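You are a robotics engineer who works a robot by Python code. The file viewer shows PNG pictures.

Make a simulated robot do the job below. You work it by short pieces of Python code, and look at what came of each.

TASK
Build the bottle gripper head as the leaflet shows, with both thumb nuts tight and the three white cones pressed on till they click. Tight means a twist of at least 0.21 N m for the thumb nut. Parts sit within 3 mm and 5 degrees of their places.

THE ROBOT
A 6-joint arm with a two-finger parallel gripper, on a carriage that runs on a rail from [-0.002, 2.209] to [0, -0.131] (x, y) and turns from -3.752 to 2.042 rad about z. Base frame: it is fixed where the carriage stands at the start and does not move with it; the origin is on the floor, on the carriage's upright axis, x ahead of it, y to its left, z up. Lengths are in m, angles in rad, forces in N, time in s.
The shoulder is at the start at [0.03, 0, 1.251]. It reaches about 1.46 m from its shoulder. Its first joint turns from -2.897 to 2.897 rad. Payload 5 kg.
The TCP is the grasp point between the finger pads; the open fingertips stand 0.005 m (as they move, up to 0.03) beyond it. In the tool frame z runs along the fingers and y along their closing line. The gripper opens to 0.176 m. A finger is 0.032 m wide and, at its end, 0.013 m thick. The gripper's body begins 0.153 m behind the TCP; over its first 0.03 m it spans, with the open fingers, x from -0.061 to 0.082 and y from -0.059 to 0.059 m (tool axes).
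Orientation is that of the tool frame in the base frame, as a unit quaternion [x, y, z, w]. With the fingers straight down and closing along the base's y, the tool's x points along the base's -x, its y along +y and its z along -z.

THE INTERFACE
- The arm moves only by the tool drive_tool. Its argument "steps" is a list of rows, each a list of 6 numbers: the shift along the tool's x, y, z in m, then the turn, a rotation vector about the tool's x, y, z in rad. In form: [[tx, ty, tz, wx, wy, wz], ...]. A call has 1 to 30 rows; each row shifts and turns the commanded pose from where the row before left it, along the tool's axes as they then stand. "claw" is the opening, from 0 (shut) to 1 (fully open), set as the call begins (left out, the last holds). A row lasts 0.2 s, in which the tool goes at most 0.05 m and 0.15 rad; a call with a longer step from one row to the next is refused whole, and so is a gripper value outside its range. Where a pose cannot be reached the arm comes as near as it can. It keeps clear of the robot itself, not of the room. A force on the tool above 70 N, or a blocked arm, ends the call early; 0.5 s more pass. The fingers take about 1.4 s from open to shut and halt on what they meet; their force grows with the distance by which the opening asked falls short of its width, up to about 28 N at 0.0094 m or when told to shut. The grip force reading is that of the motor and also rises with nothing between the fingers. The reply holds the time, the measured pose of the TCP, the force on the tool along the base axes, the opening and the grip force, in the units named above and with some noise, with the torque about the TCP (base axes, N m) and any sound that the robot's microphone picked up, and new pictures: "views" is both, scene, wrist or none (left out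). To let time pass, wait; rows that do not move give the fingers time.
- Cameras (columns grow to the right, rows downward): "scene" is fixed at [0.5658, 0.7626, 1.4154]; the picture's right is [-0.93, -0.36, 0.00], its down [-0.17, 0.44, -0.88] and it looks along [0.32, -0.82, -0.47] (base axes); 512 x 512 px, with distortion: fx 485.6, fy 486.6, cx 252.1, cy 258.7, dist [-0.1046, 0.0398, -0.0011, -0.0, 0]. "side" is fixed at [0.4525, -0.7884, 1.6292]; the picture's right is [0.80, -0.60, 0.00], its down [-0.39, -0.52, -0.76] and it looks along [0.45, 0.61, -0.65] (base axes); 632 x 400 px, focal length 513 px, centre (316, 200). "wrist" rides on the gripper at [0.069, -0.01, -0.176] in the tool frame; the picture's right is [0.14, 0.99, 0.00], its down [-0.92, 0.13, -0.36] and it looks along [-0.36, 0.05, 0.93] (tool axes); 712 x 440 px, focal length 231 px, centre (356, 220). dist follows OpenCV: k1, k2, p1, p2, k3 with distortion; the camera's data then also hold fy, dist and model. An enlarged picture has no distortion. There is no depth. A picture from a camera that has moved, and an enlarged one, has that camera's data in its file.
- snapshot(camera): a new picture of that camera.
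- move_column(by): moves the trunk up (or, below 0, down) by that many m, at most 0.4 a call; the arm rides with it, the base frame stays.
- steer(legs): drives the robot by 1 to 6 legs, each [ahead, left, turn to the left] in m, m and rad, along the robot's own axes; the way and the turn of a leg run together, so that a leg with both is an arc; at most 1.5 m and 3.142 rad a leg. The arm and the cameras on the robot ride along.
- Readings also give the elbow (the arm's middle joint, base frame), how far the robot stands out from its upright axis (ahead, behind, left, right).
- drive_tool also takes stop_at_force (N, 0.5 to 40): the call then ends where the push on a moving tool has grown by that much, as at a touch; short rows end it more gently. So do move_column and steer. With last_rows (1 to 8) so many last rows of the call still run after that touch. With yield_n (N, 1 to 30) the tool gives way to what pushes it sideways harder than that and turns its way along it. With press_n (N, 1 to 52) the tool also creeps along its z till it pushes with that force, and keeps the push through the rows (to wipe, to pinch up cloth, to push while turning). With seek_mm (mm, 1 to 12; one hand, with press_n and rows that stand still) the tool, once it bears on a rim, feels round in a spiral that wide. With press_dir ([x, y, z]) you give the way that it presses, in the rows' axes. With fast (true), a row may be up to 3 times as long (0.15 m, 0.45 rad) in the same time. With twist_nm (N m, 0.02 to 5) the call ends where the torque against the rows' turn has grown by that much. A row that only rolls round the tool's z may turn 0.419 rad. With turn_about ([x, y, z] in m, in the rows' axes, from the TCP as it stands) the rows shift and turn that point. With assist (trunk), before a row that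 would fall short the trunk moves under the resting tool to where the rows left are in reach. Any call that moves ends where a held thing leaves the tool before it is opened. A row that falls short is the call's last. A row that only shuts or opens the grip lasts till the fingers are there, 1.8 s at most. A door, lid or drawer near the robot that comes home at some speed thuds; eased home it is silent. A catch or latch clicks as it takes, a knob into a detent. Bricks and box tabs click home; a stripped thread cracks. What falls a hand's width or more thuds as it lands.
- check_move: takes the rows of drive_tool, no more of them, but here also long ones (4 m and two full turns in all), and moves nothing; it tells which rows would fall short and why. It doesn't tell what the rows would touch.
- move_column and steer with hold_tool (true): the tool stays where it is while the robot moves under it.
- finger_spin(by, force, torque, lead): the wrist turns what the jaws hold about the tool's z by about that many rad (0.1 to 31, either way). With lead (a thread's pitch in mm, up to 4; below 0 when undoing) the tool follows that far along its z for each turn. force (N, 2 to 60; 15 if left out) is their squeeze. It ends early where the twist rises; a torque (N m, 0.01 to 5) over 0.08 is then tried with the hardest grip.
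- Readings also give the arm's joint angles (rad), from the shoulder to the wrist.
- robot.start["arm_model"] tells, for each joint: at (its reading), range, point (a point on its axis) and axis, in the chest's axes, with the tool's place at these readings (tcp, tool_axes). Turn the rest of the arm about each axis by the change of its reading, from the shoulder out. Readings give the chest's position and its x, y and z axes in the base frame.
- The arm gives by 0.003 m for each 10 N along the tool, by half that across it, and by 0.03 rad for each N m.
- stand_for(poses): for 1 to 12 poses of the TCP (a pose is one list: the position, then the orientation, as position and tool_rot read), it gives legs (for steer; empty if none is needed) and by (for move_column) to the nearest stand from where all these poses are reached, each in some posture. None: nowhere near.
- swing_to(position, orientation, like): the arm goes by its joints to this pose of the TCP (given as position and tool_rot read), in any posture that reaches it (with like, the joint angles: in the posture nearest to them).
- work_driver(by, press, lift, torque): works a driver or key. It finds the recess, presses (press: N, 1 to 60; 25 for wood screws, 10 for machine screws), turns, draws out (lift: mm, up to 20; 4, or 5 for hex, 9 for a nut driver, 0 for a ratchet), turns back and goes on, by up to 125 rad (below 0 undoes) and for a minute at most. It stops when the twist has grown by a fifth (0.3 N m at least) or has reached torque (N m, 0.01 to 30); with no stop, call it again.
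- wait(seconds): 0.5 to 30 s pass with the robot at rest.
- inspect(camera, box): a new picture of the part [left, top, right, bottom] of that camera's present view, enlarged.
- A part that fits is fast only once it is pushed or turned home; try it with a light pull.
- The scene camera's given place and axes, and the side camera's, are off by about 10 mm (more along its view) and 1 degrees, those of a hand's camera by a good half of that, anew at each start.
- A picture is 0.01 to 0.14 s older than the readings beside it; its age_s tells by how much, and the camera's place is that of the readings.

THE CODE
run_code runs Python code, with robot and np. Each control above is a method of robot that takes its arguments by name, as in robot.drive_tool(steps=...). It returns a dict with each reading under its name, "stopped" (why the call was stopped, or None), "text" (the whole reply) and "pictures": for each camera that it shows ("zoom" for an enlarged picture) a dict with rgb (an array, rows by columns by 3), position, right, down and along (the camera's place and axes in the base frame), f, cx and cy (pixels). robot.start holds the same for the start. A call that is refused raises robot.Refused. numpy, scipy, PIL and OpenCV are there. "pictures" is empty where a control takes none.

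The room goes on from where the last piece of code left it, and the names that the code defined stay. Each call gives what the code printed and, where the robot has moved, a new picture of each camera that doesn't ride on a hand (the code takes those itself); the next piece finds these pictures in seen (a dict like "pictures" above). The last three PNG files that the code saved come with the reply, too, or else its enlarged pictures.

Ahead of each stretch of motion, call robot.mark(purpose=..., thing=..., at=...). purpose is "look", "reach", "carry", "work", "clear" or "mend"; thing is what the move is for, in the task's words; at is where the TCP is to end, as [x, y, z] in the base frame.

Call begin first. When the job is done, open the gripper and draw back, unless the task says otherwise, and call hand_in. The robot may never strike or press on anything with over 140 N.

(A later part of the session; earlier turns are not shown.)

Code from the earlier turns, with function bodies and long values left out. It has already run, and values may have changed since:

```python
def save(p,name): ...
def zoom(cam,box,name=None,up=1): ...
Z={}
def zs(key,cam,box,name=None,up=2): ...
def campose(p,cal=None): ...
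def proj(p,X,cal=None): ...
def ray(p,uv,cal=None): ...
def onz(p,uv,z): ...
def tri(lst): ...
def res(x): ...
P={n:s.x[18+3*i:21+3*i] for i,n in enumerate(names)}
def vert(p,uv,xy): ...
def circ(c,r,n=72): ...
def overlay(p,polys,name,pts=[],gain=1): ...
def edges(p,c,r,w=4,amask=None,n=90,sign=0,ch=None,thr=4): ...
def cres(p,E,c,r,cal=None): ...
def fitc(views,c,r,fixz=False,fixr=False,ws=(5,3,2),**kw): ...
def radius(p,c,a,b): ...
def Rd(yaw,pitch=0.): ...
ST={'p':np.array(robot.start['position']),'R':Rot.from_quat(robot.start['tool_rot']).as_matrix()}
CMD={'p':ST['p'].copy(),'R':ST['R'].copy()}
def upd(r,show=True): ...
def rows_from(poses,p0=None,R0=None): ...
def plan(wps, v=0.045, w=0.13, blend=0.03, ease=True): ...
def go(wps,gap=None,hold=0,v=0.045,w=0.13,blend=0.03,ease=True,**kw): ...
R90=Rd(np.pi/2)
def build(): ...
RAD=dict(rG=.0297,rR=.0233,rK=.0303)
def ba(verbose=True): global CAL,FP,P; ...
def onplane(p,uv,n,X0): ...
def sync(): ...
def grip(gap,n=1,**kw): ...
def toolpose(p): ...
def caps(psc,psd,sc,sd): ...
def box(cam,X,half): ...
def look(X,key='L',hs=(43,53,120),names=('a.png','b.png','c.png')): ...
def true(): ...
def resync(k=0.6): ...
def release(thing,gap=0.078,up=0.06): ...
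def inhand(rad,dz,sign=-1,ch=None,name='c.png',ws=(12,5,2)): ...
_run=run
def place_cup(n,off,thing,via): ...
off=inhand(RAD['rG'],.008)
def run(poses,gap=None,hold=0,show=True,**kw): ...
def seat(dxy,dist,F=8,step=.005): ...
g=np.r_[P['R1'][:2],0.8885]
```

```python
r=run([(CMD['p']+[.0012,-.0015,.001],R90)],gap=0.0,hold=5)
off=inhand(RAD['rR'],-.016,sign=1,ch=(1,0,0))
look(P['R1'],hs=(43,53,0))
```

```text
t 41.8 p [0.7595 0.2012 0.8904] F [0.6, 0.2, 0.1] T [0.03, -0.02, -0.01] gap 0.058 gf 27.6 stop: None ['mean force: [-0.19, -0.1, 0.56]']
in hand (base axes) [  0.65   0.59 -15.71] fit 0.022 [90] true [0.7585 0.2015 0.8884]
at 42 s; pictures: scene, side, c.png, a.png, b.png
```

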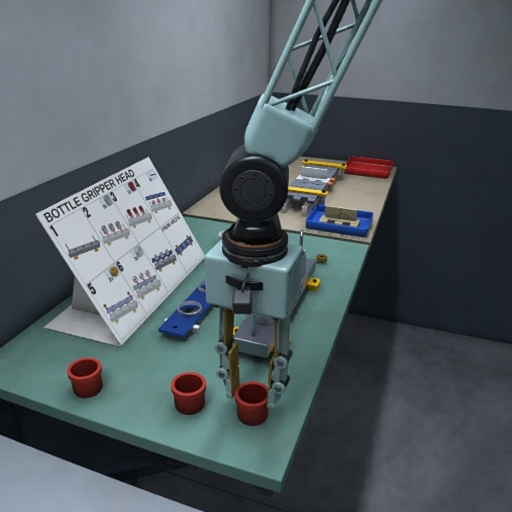

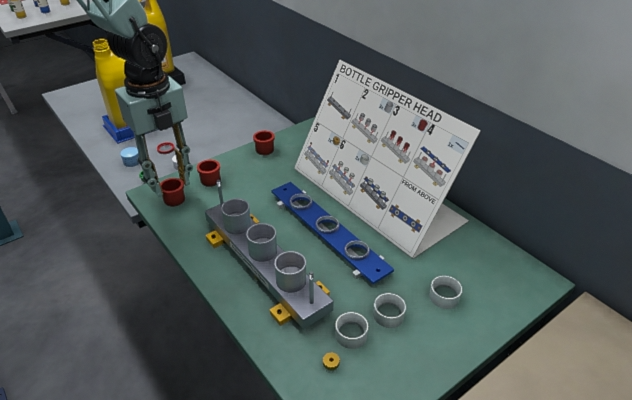

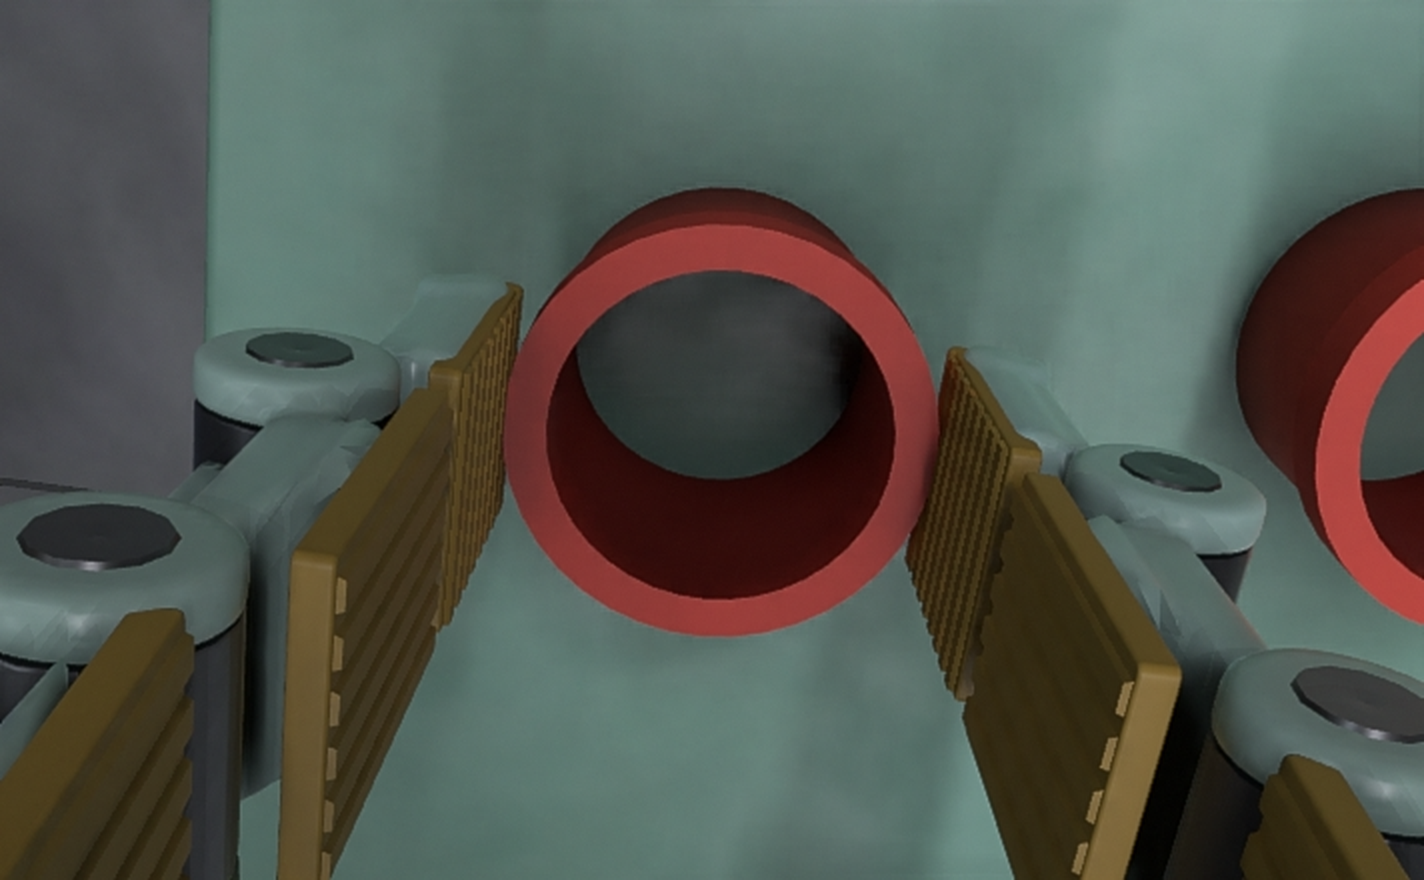

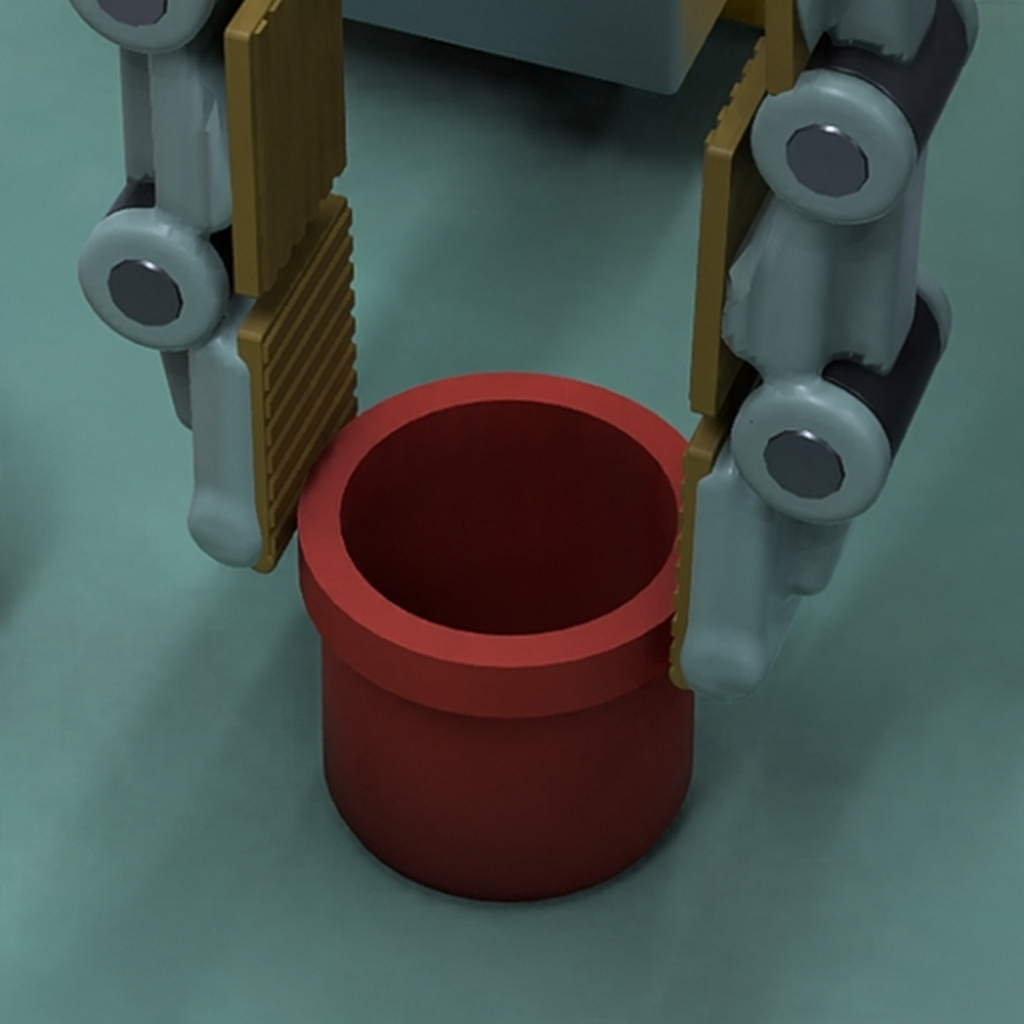

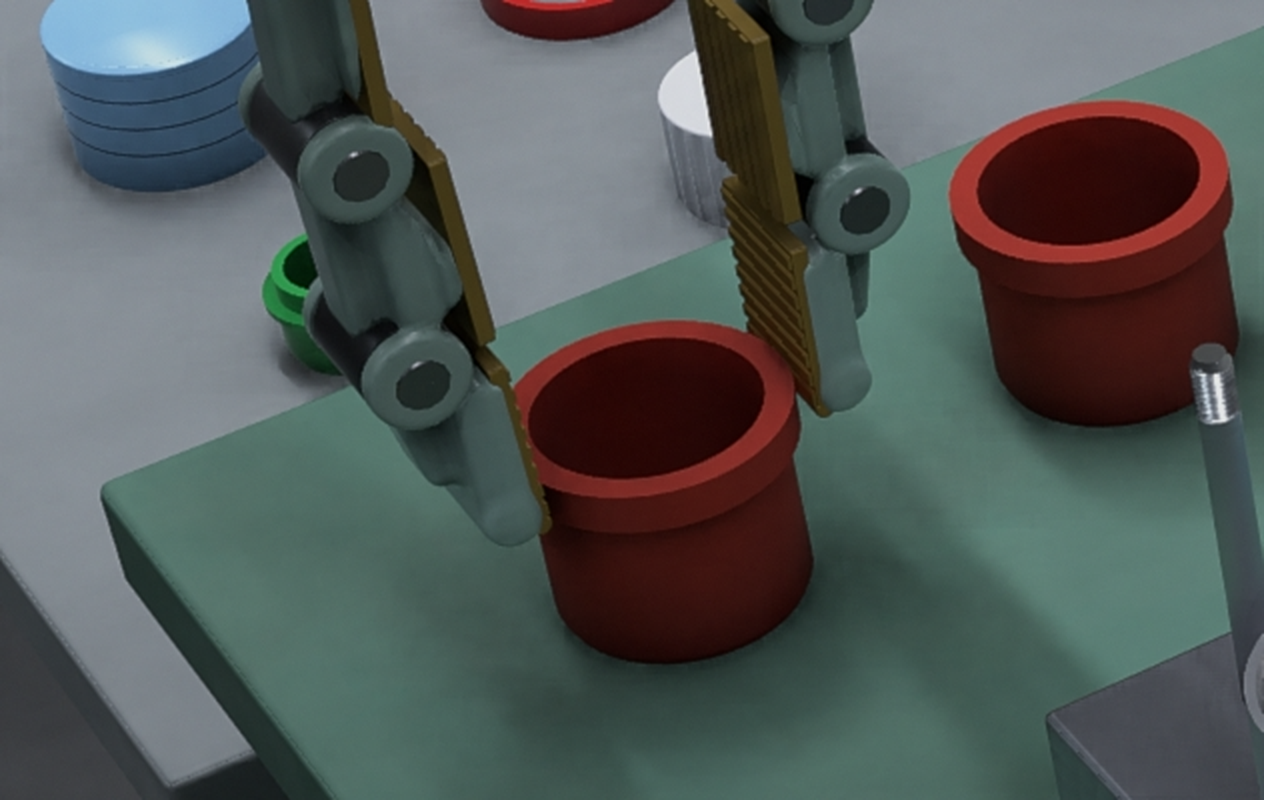

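```python
def hover_sleeve(n,off,thing,via):
    U=P[n]; tgt=np.r_[U[:2]-off[:2]+[.0005,0],0.9215+.006+.0475-off[2]]
    robot.mark(purpose='carry',thing=thing,at=[tgt[0],tgt[1],0.931-off[2]])
    poses=plan([CMD['p']+[0,0,.012]],v=.008,ease=False); c=CMD['p'].copy(); CMD['p']=poses[-1][0]; poses+=plan(via(tgt)+[tgt],v=.04); CMD['p']=c
    run(poses,hold=2)
    t=true()[0]; o2=inhand(RAD['rR'],off[2],sign=1,ch=(1,0,0))
    look(U+[0,0,.075],hs=(43,53,0))
    c=fitc([Z['Lscene'],Z['Lside']],t+o2,RAD['rR'],fixr=True,ws=(6,3,2),sign=1,ch=(1,0,0)); print('fixed',c,U)
    b=fitc([Z['H']],t+o2-[0,0,.0475],RAD['rR'],fixr=True,fixz=True,ws=(6,3,2),amask=lambda a:215<a<325,ch=(1,-1,0),sign=1); print('bottom rel top mm',np.round((b[0]-t-o2)*1e3,2),b[2:])
    d=U[:2]-0.5*(c[0][:2]+t[:2]+o2[:2]-[.0005,0]); print('d mm',d*1e3)
    return d,t,o2
d,t,o2=hover_sleeve('N1',off,'first red sleeve',lambda g:[np.r_[CMD['p'][:2],1.03],np.r_[.79,-.0,1.03],np.r_[g[:2],1.015]])
```

```text
t 46.2 p [ 0.813  -0.2212  0.9908] F [0.4, 0.0, 0.5] T [-0.04, -0.03, 0.03] gap 0.058 gf 27.2 stop: None ['mean force: [-0.05, -0.36, -1.13]']
in hand (base axes) [  0.65   0.56 -15.61] fit 0.024 [76] true [ 0.8112 -0.219   0.9897]
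fixed (array([ 0.8125, -0.2194,  0.973 ]), np.float64(0.02311316512396402), np.float64(0.10284089543724506), [90, 75]) [ 0.8145 -0.2201  0.8806]
bottom rel top mm [ -0.28  -0.5  -47.5 ] (np.float64(0.062390271057064656), [28])
d mm [ 2.6026 -1.1429]
at 46 s; pictures: scene, side, c.png, a.png, b.png
```

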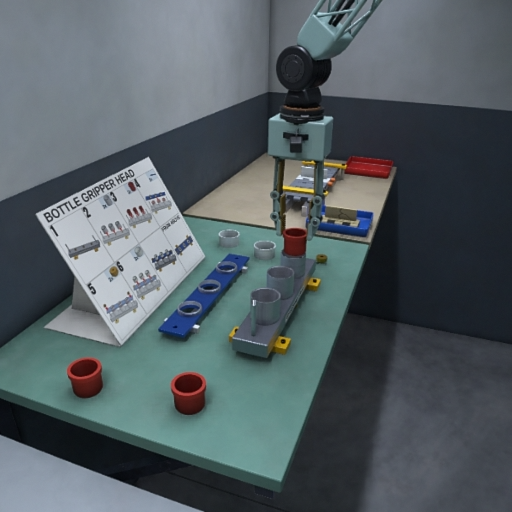

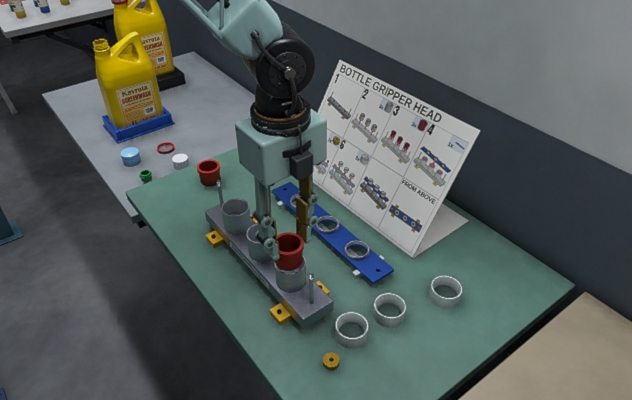

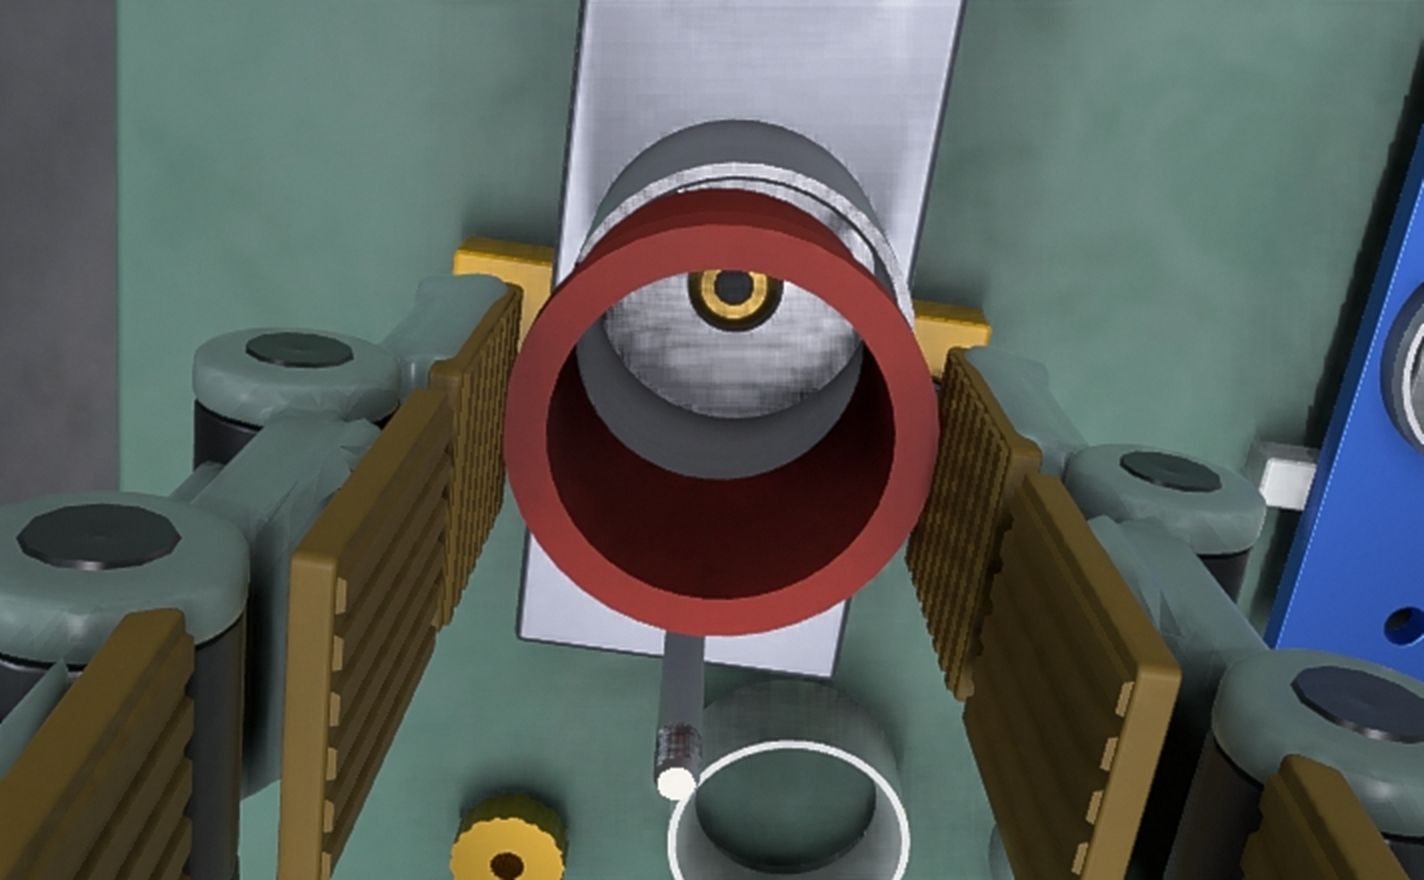

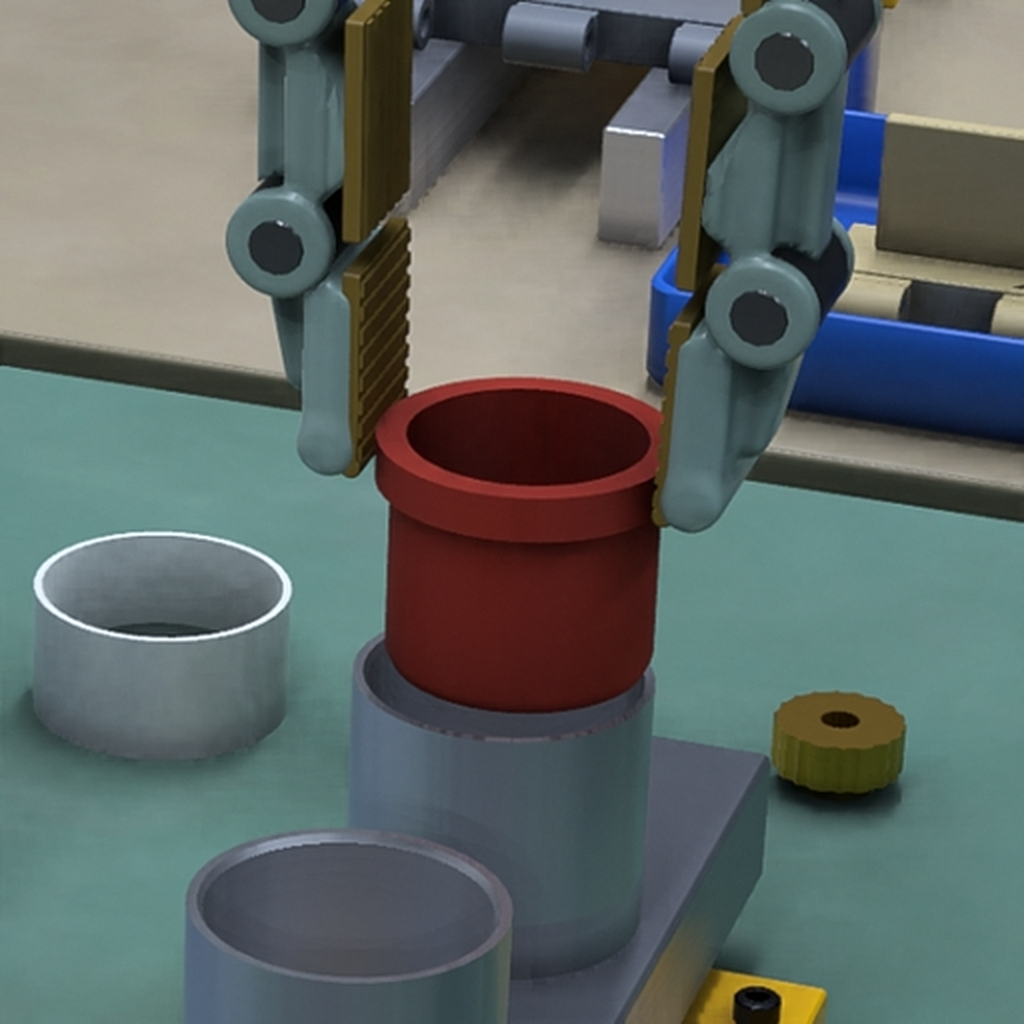

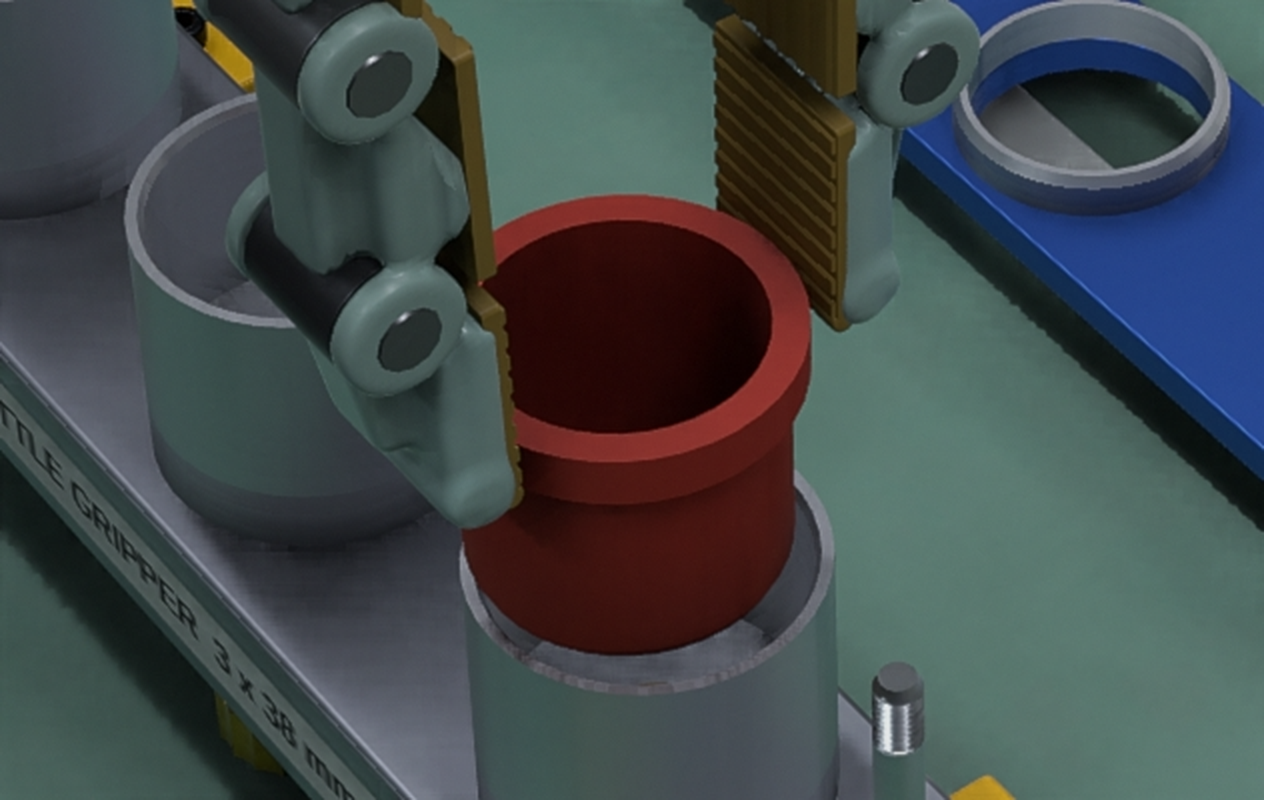

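```python
print(onz(Z['H'],(734,287),P['N1'][2]))
r,t=seat([.0021,-.0009],0.0445,F=8)
look(P['N1']+[0,0,.045],hs=(43,53,0)); o3=inhand(RAD['rR'],off[2],sign=1,ch=(1,0,0)); print('top',t[2]+o3[2])
```

```text
[ 0.8143 -0.2197  0.8806]
t 48.5 p [ 0.8163 -0.2219  0.9491] F [-1.7, -0.2, 3.3] T [0.02, 0.01, 0.0] gap 0.058 gf 27.6 stop: None []
true [ 0.8148 -0.221   0.9482]
in hand (base axes) [  0.62   0.58 -15.34] fit 0.021 [67] true [ 0.8148 -0.221   0.9482]
top 0.9328757029753845
at 49 s; pictures: scene, side, a.png, b.png, c.png
```

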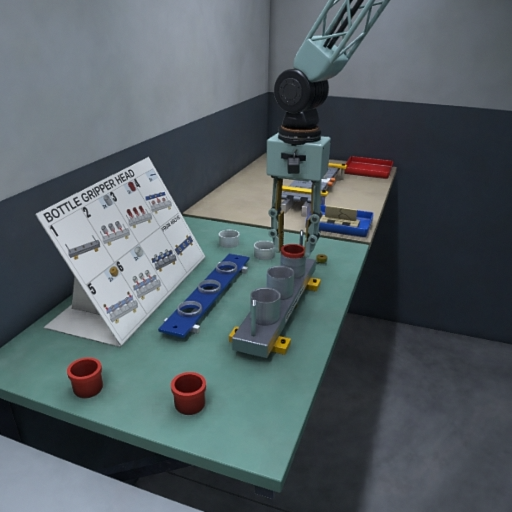

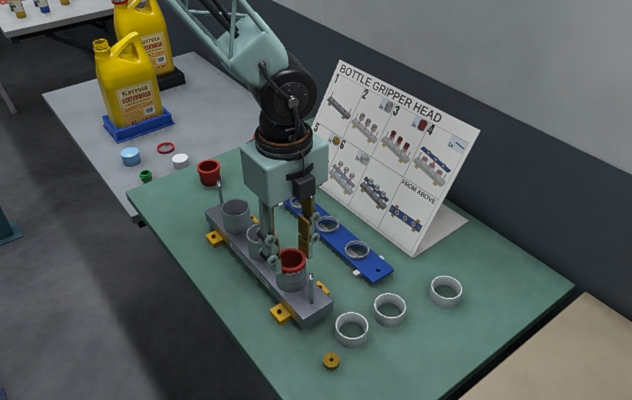

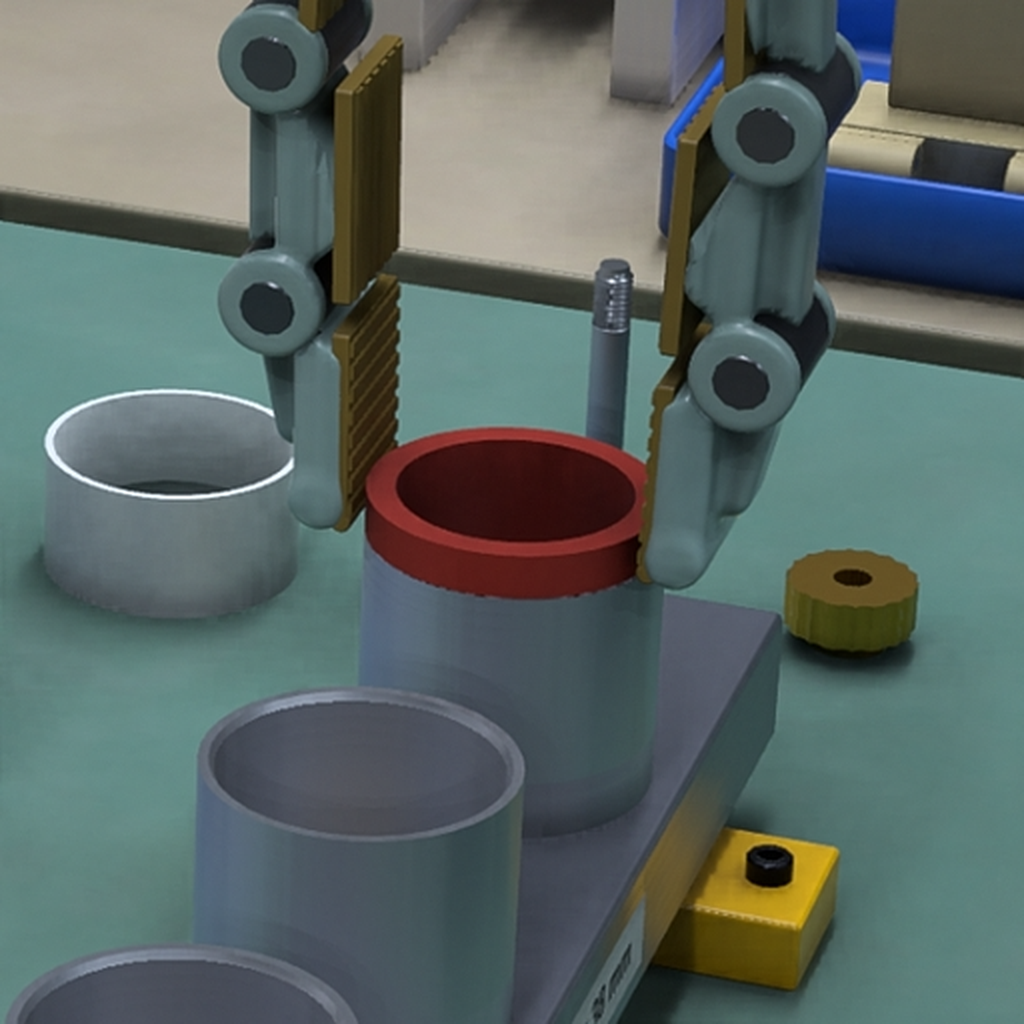

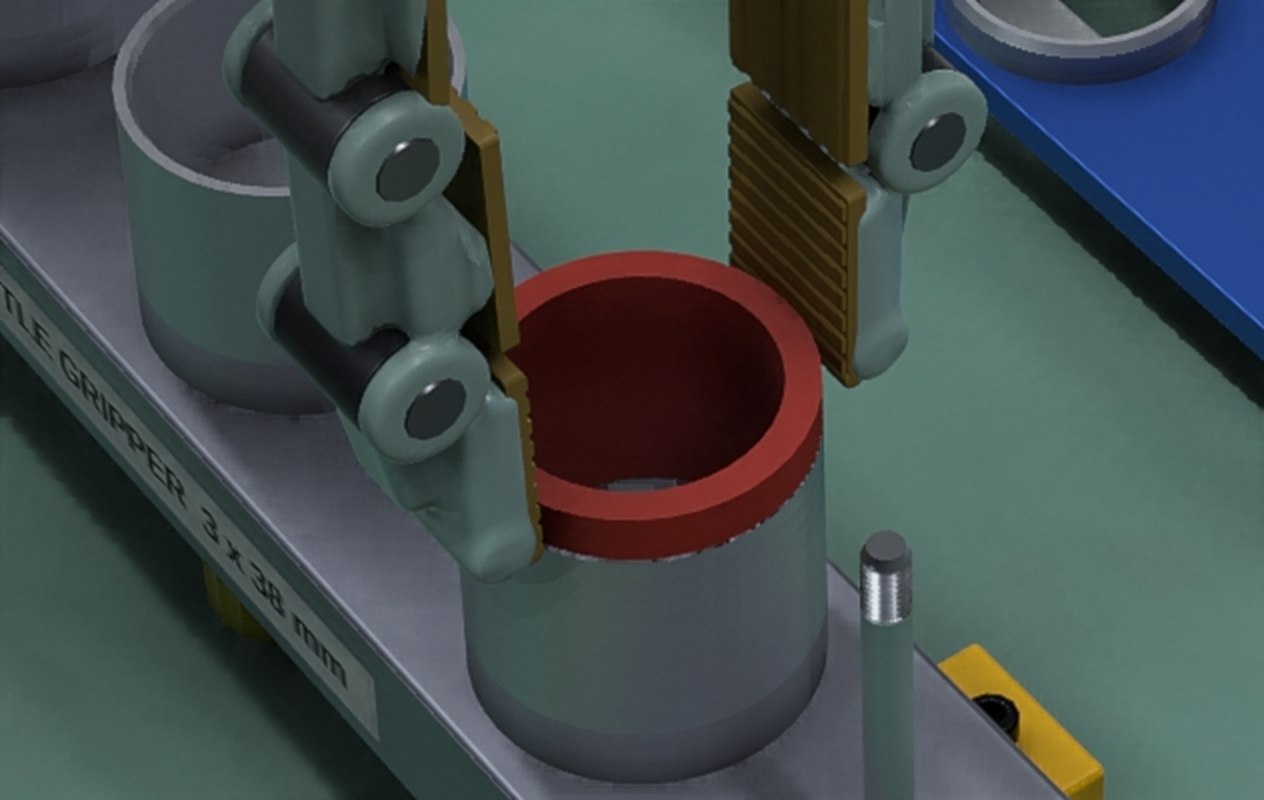

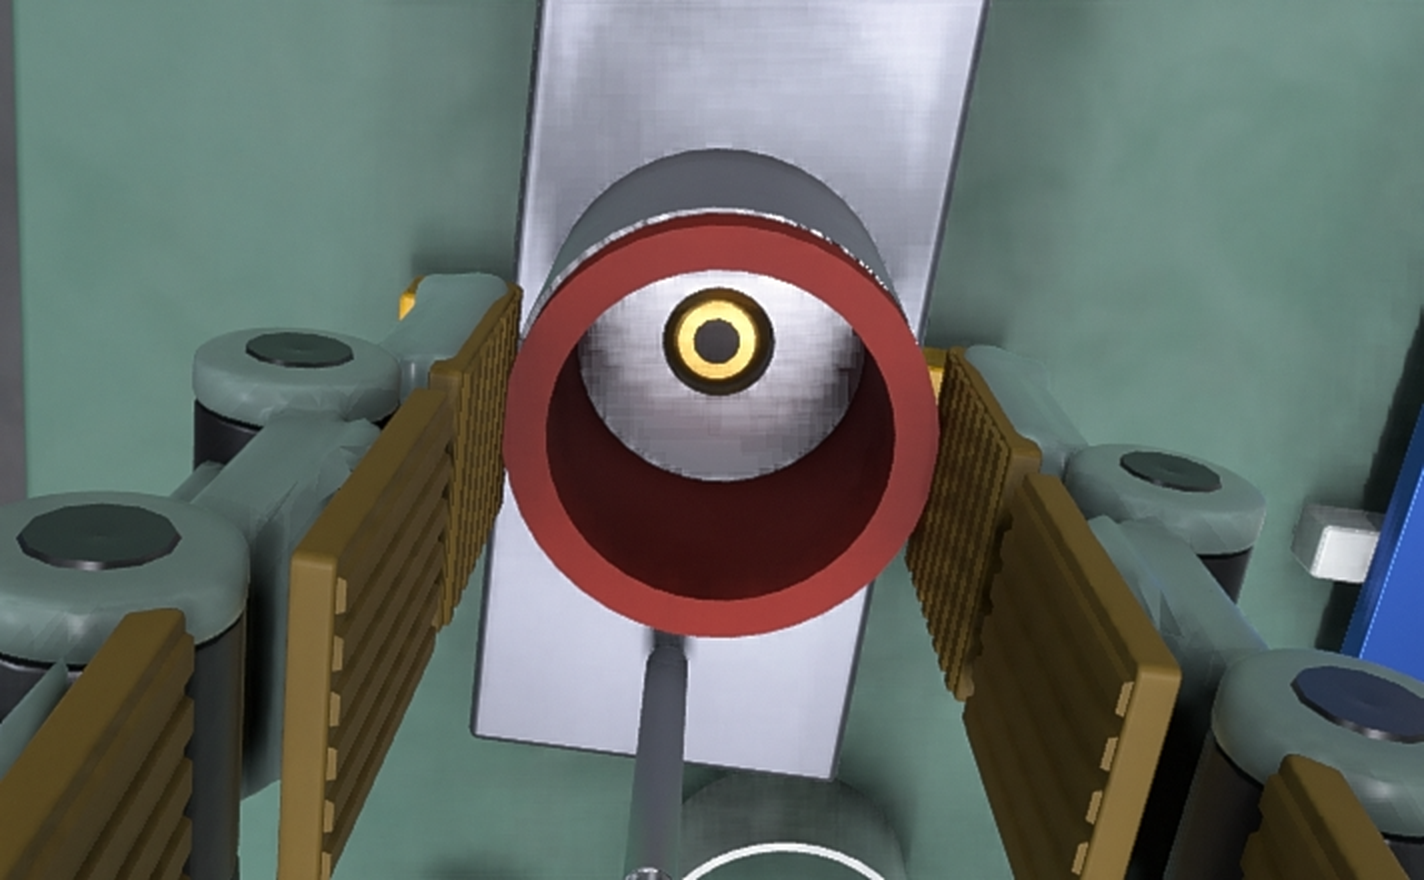

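```python
def pick_sleeve(n,thing,via):
    g=np.r_[P[n][:2],0.8883]
    robot.mark(purpose='reach',thing=thing,at=list(g))
    go(via(g)+[g],blend=.03,hold=1)
    t=true()[0]; d=g-t; print('res',-d*1e3); CMD['p']=CMD['p']-.5*d
    r=run([(CMD['p']+.75*d,R90)],gap=0.0,hold=5)
    assert .055<r['finger_gap']<.061
    return inhand(RAD['rR'],-.016,sign=1,ch=(1,0,0))
release('first red sleeve')
off=pick_sleeve('R2','second red sleeve',lambda g:[np.r_[CMD['p'][:2],.995],np.r_[.855,.10,.995],np.r_[g[:2],.95]])
d,t,o2=hover_sleeve('N2',off,'second red sleeve',lambda g:[np.r_[CMD['p'][:2],1.03],np.r_[.835,-.0,1.03],np.r_[g[:2],1.015]])
```

```text
t 49.2 p [ 0.8155 -0.2208  0.95  ] F [-0.4, -0.7, -0.1] T [-0.04, -0.04, 0.02] gap 0.078 gf 0.0 stop: None []
t 52.7 p [0.8681 0.2152 0.8885] F [-0.6, -0.3, 0.7] T [0.02, -0.03, 0.02] gap 0.078 gf 0.0 stop: None []
res [-0.699   0.061  -0.8237]
t 54.4 p [0.8683 0.215  0.889 ] F [-0.3, 1.1, -0.3] T [-0.03, -0.05, 0.0] gap 0.0575 gf 27.6 stop: None ['mean force: [0.1, 0.0, 0.09]']
in hand (base axes) [  0.63   0.59 -15.35] fit 0.018 [90] true [0.8673 0.2171 0.888 ]
t 58.4 p [ 0.814  -0.1188  0.9929] F [-0.1, 0.2, 0.3] T [-0.02, -0.02, 0.01] gap 0.0575 gf 27.1 stop: None ['mean force: [0.36, -0.22, -0.75]']
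in hand (base axes) [  0.68   0.62 -15.29] fit 0.017 [75] true [ 0.8136 -0.119   0.9905]
fixed (array([ 0.8132, -0.1179,  0.974 ]), np.float64(0.023113181403752837), np.float64(0.10018755955349193), [90, 75]) [ 0.8147 -0.1187  0.881 ]
bottom rel top mm [  0.11  -0.42 -47.5 ] (np.float64(0.045276779279965554), [28])
d mm [ 1.1681 -0.5455]
at 58 s; pictures: scene, side, c.png, a.png, b.png
```

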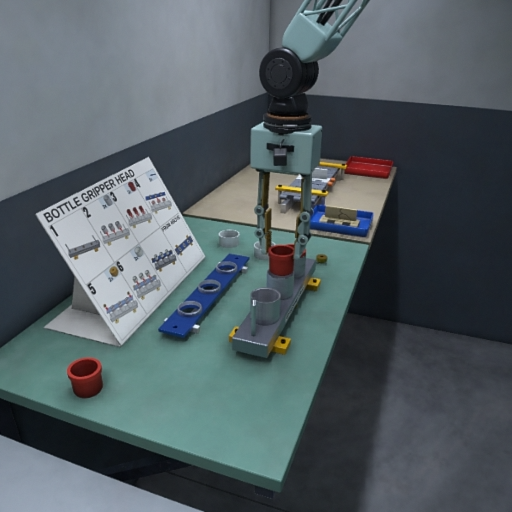

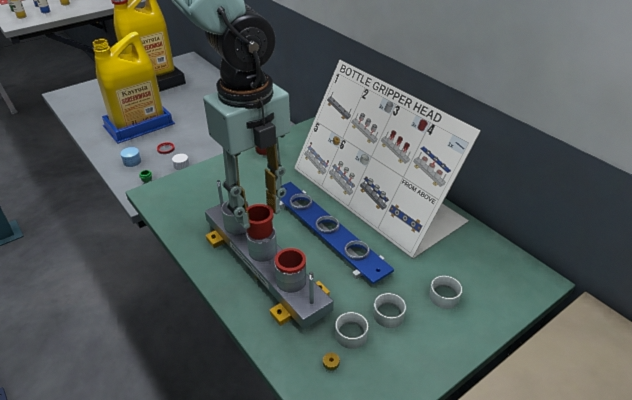

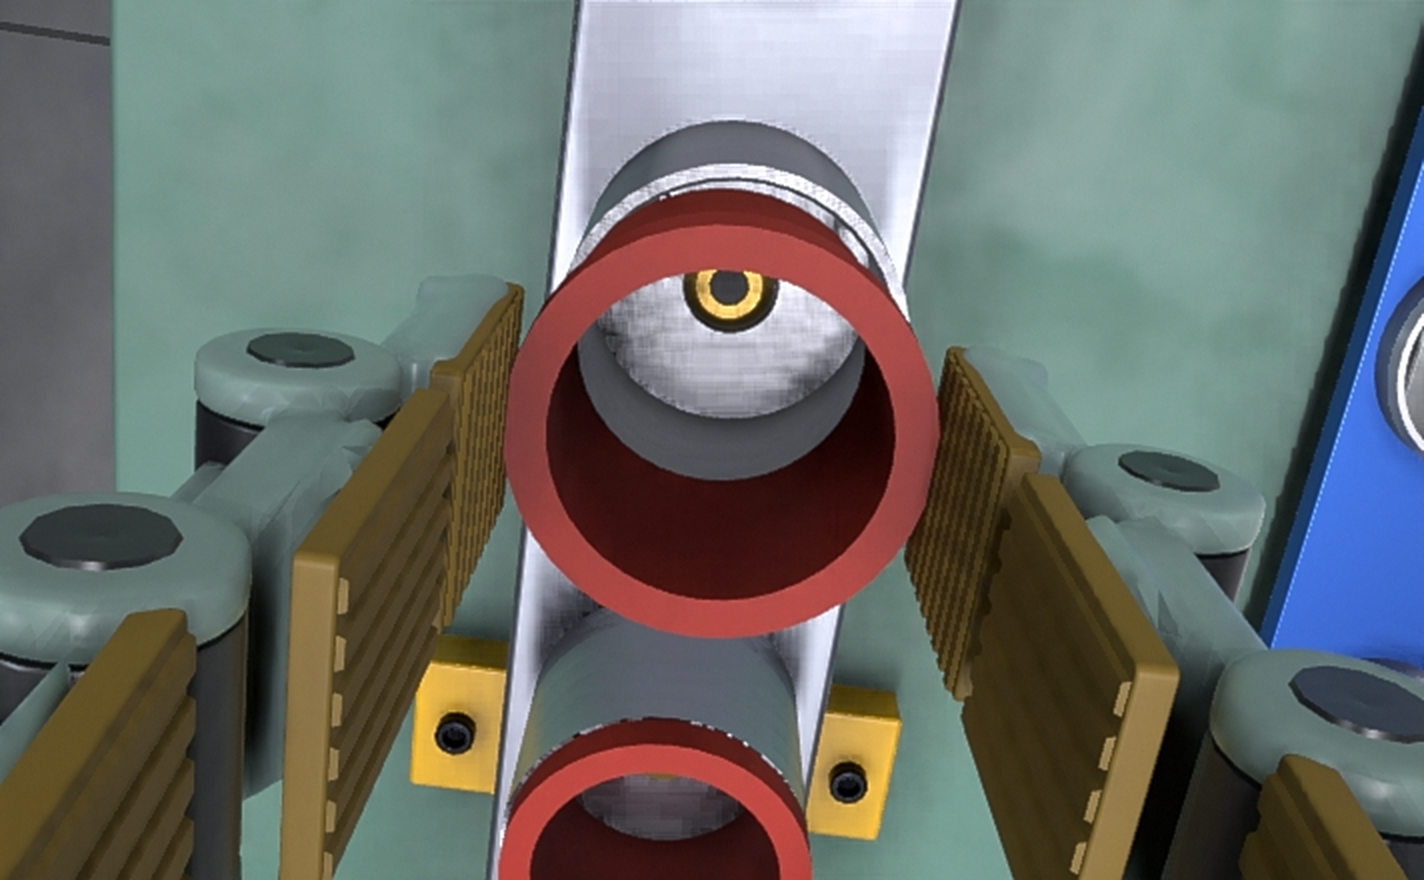

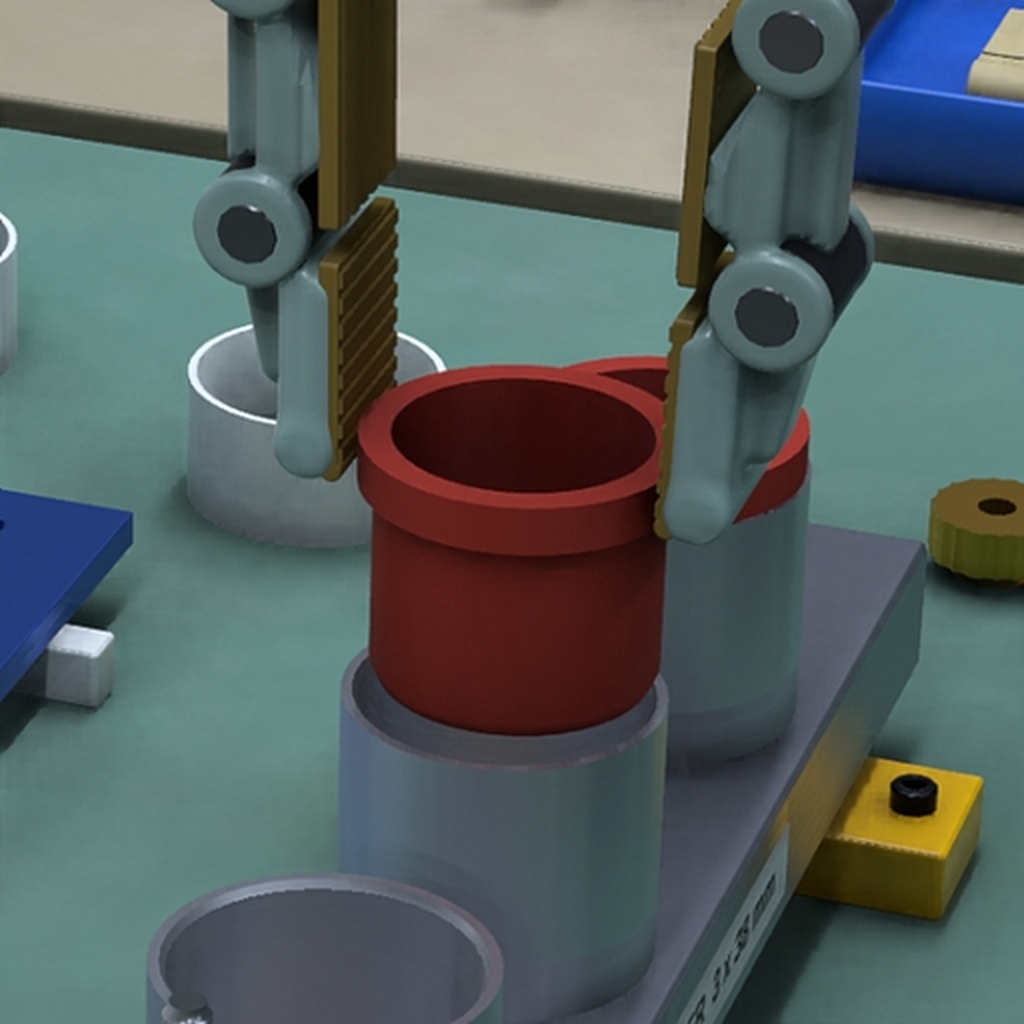

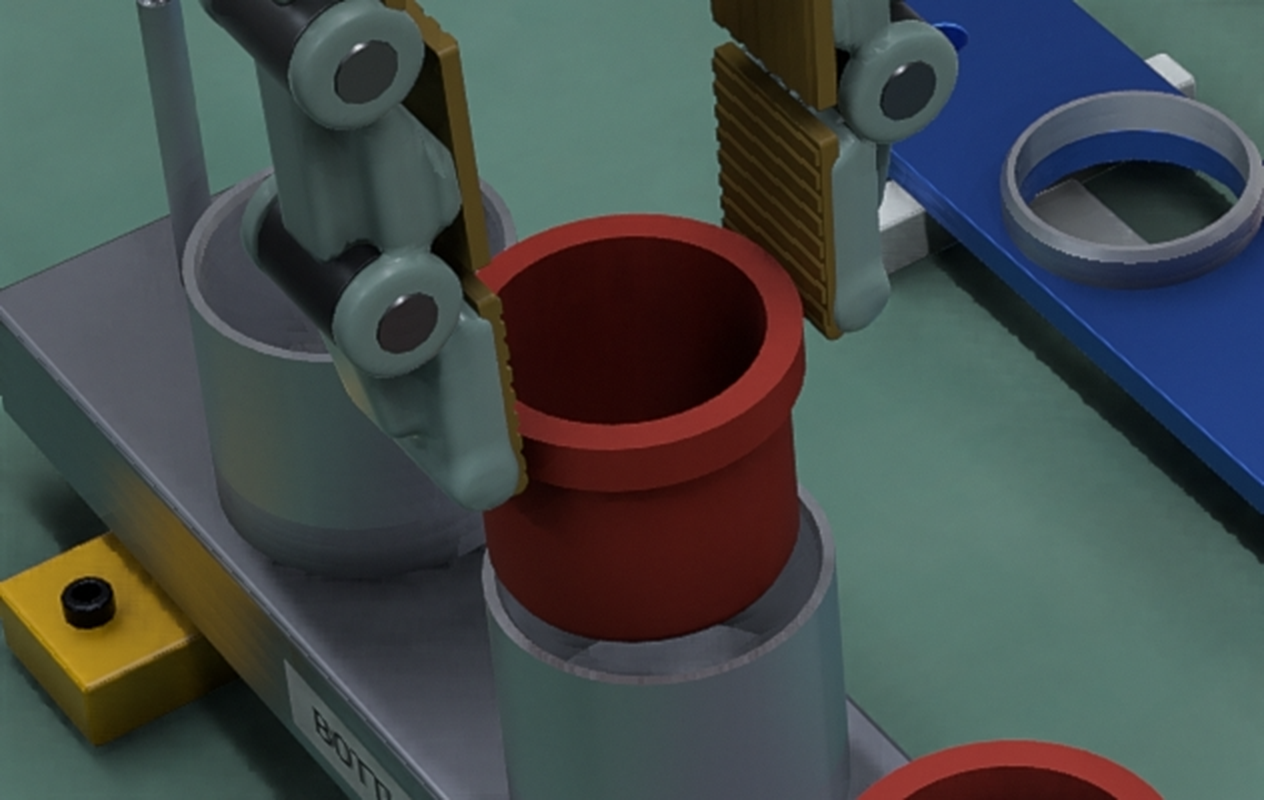

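```python
r,t=seat([.0011,-.0004],0.045,F=8)
o3=inhand(RAD['rR'],off[2],sign=1,ch=(1,0,0),name=None); print('top',t[2]+o3[2]); assert t[2]+o3[2]<.9345
release('second red sleeve')
off=pick_sleeve('R3','third red sleeve',lambda g:[np.r_[CMD['p'][:2],.995],np.r_[.93,.07,.99],np.r_[g[:2],.95]])
d,t,o2=hover_sleeve('N3',off,'third red sleeve',lambda g:[np.r_[CMD['p'][:2],.97],np.r_[.90,.05,1.025],np.r_[g[:2],1.02]])
```

```text
t 61.2 p [ 0.8163 -0.12    0.9486] F [-0.3, -0.1, -0.2] T [-0.02, 0.01, 0.01] gap 0.0575 gf 26.8 stop: stopped in row 11: the force on the tool changed by as much as was asked; the commanded pose now lies on the row's line, as far along as the tool got []
true [ 0.8151 -0.1197  0.9474]
in hand (base axes) [  0.63   0.62 -15.09] fit 0.022 [67] true [ 0.8151 -0.1197  0.9474]
top 0.9322920447736391
t 61.8 p [ 0.8151 -0.1207  0.9512] F [-0.5, 0.0, -0.3] T [-0.02, 0.01, -0.01] gap 0.0775 gf 0.0 stop: None []
t 65.2 p [1.0559 0.2491 0.8906] F [0.7, -0.3, 0.1] T [-0.03, 0.0, 0.0] gap 0.0775 gf 0.1 stop: None []
res [-0.0254 -0.2229  0.2607]
t 67.2 p [1.0559 0.2491 0.8907] F [-0.3, 0.0, 3.8] T [0.02, 0.04, -0.04] gap 0.0574 gf 27.3 stop: None ['mean force: [-0.14, -0.12, 2.56]']
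in hand (base axes) [  0.67   0.75 -16.56] fit 0.018 [90] true [1.0541 0.2487 0.8886]
t 70.9 p [ 0.8144 -0.018   0.9934] F [-0.1, 0.4, 0.2] T [0.0, -0.03, 0.02] gap 0.0574 gf 27.4 stop: None ['mean force: [0.23, 0.16, -1.1]']
in hand (base axes) [  0.64   0.8  -16.51] fit 0.02 [75] true [ 0.8143 -0.017   0.9928]
fixed (array([ 0.8144, -0.017 ,  0.9742]), np.float64(0.023113182978849595), np.float64(0.09540093186095715), [90, 80]) [ 0.8148 -0.0173  0.8814]
bottom rel top mm [  0.05  -0.44 -47.5 ] (np.float64(0.06642984996017495), [28])
d mm [ 0.374  -0.6421]
at 71 s; pictures: scene, side, c.png, a.png, b.png
```

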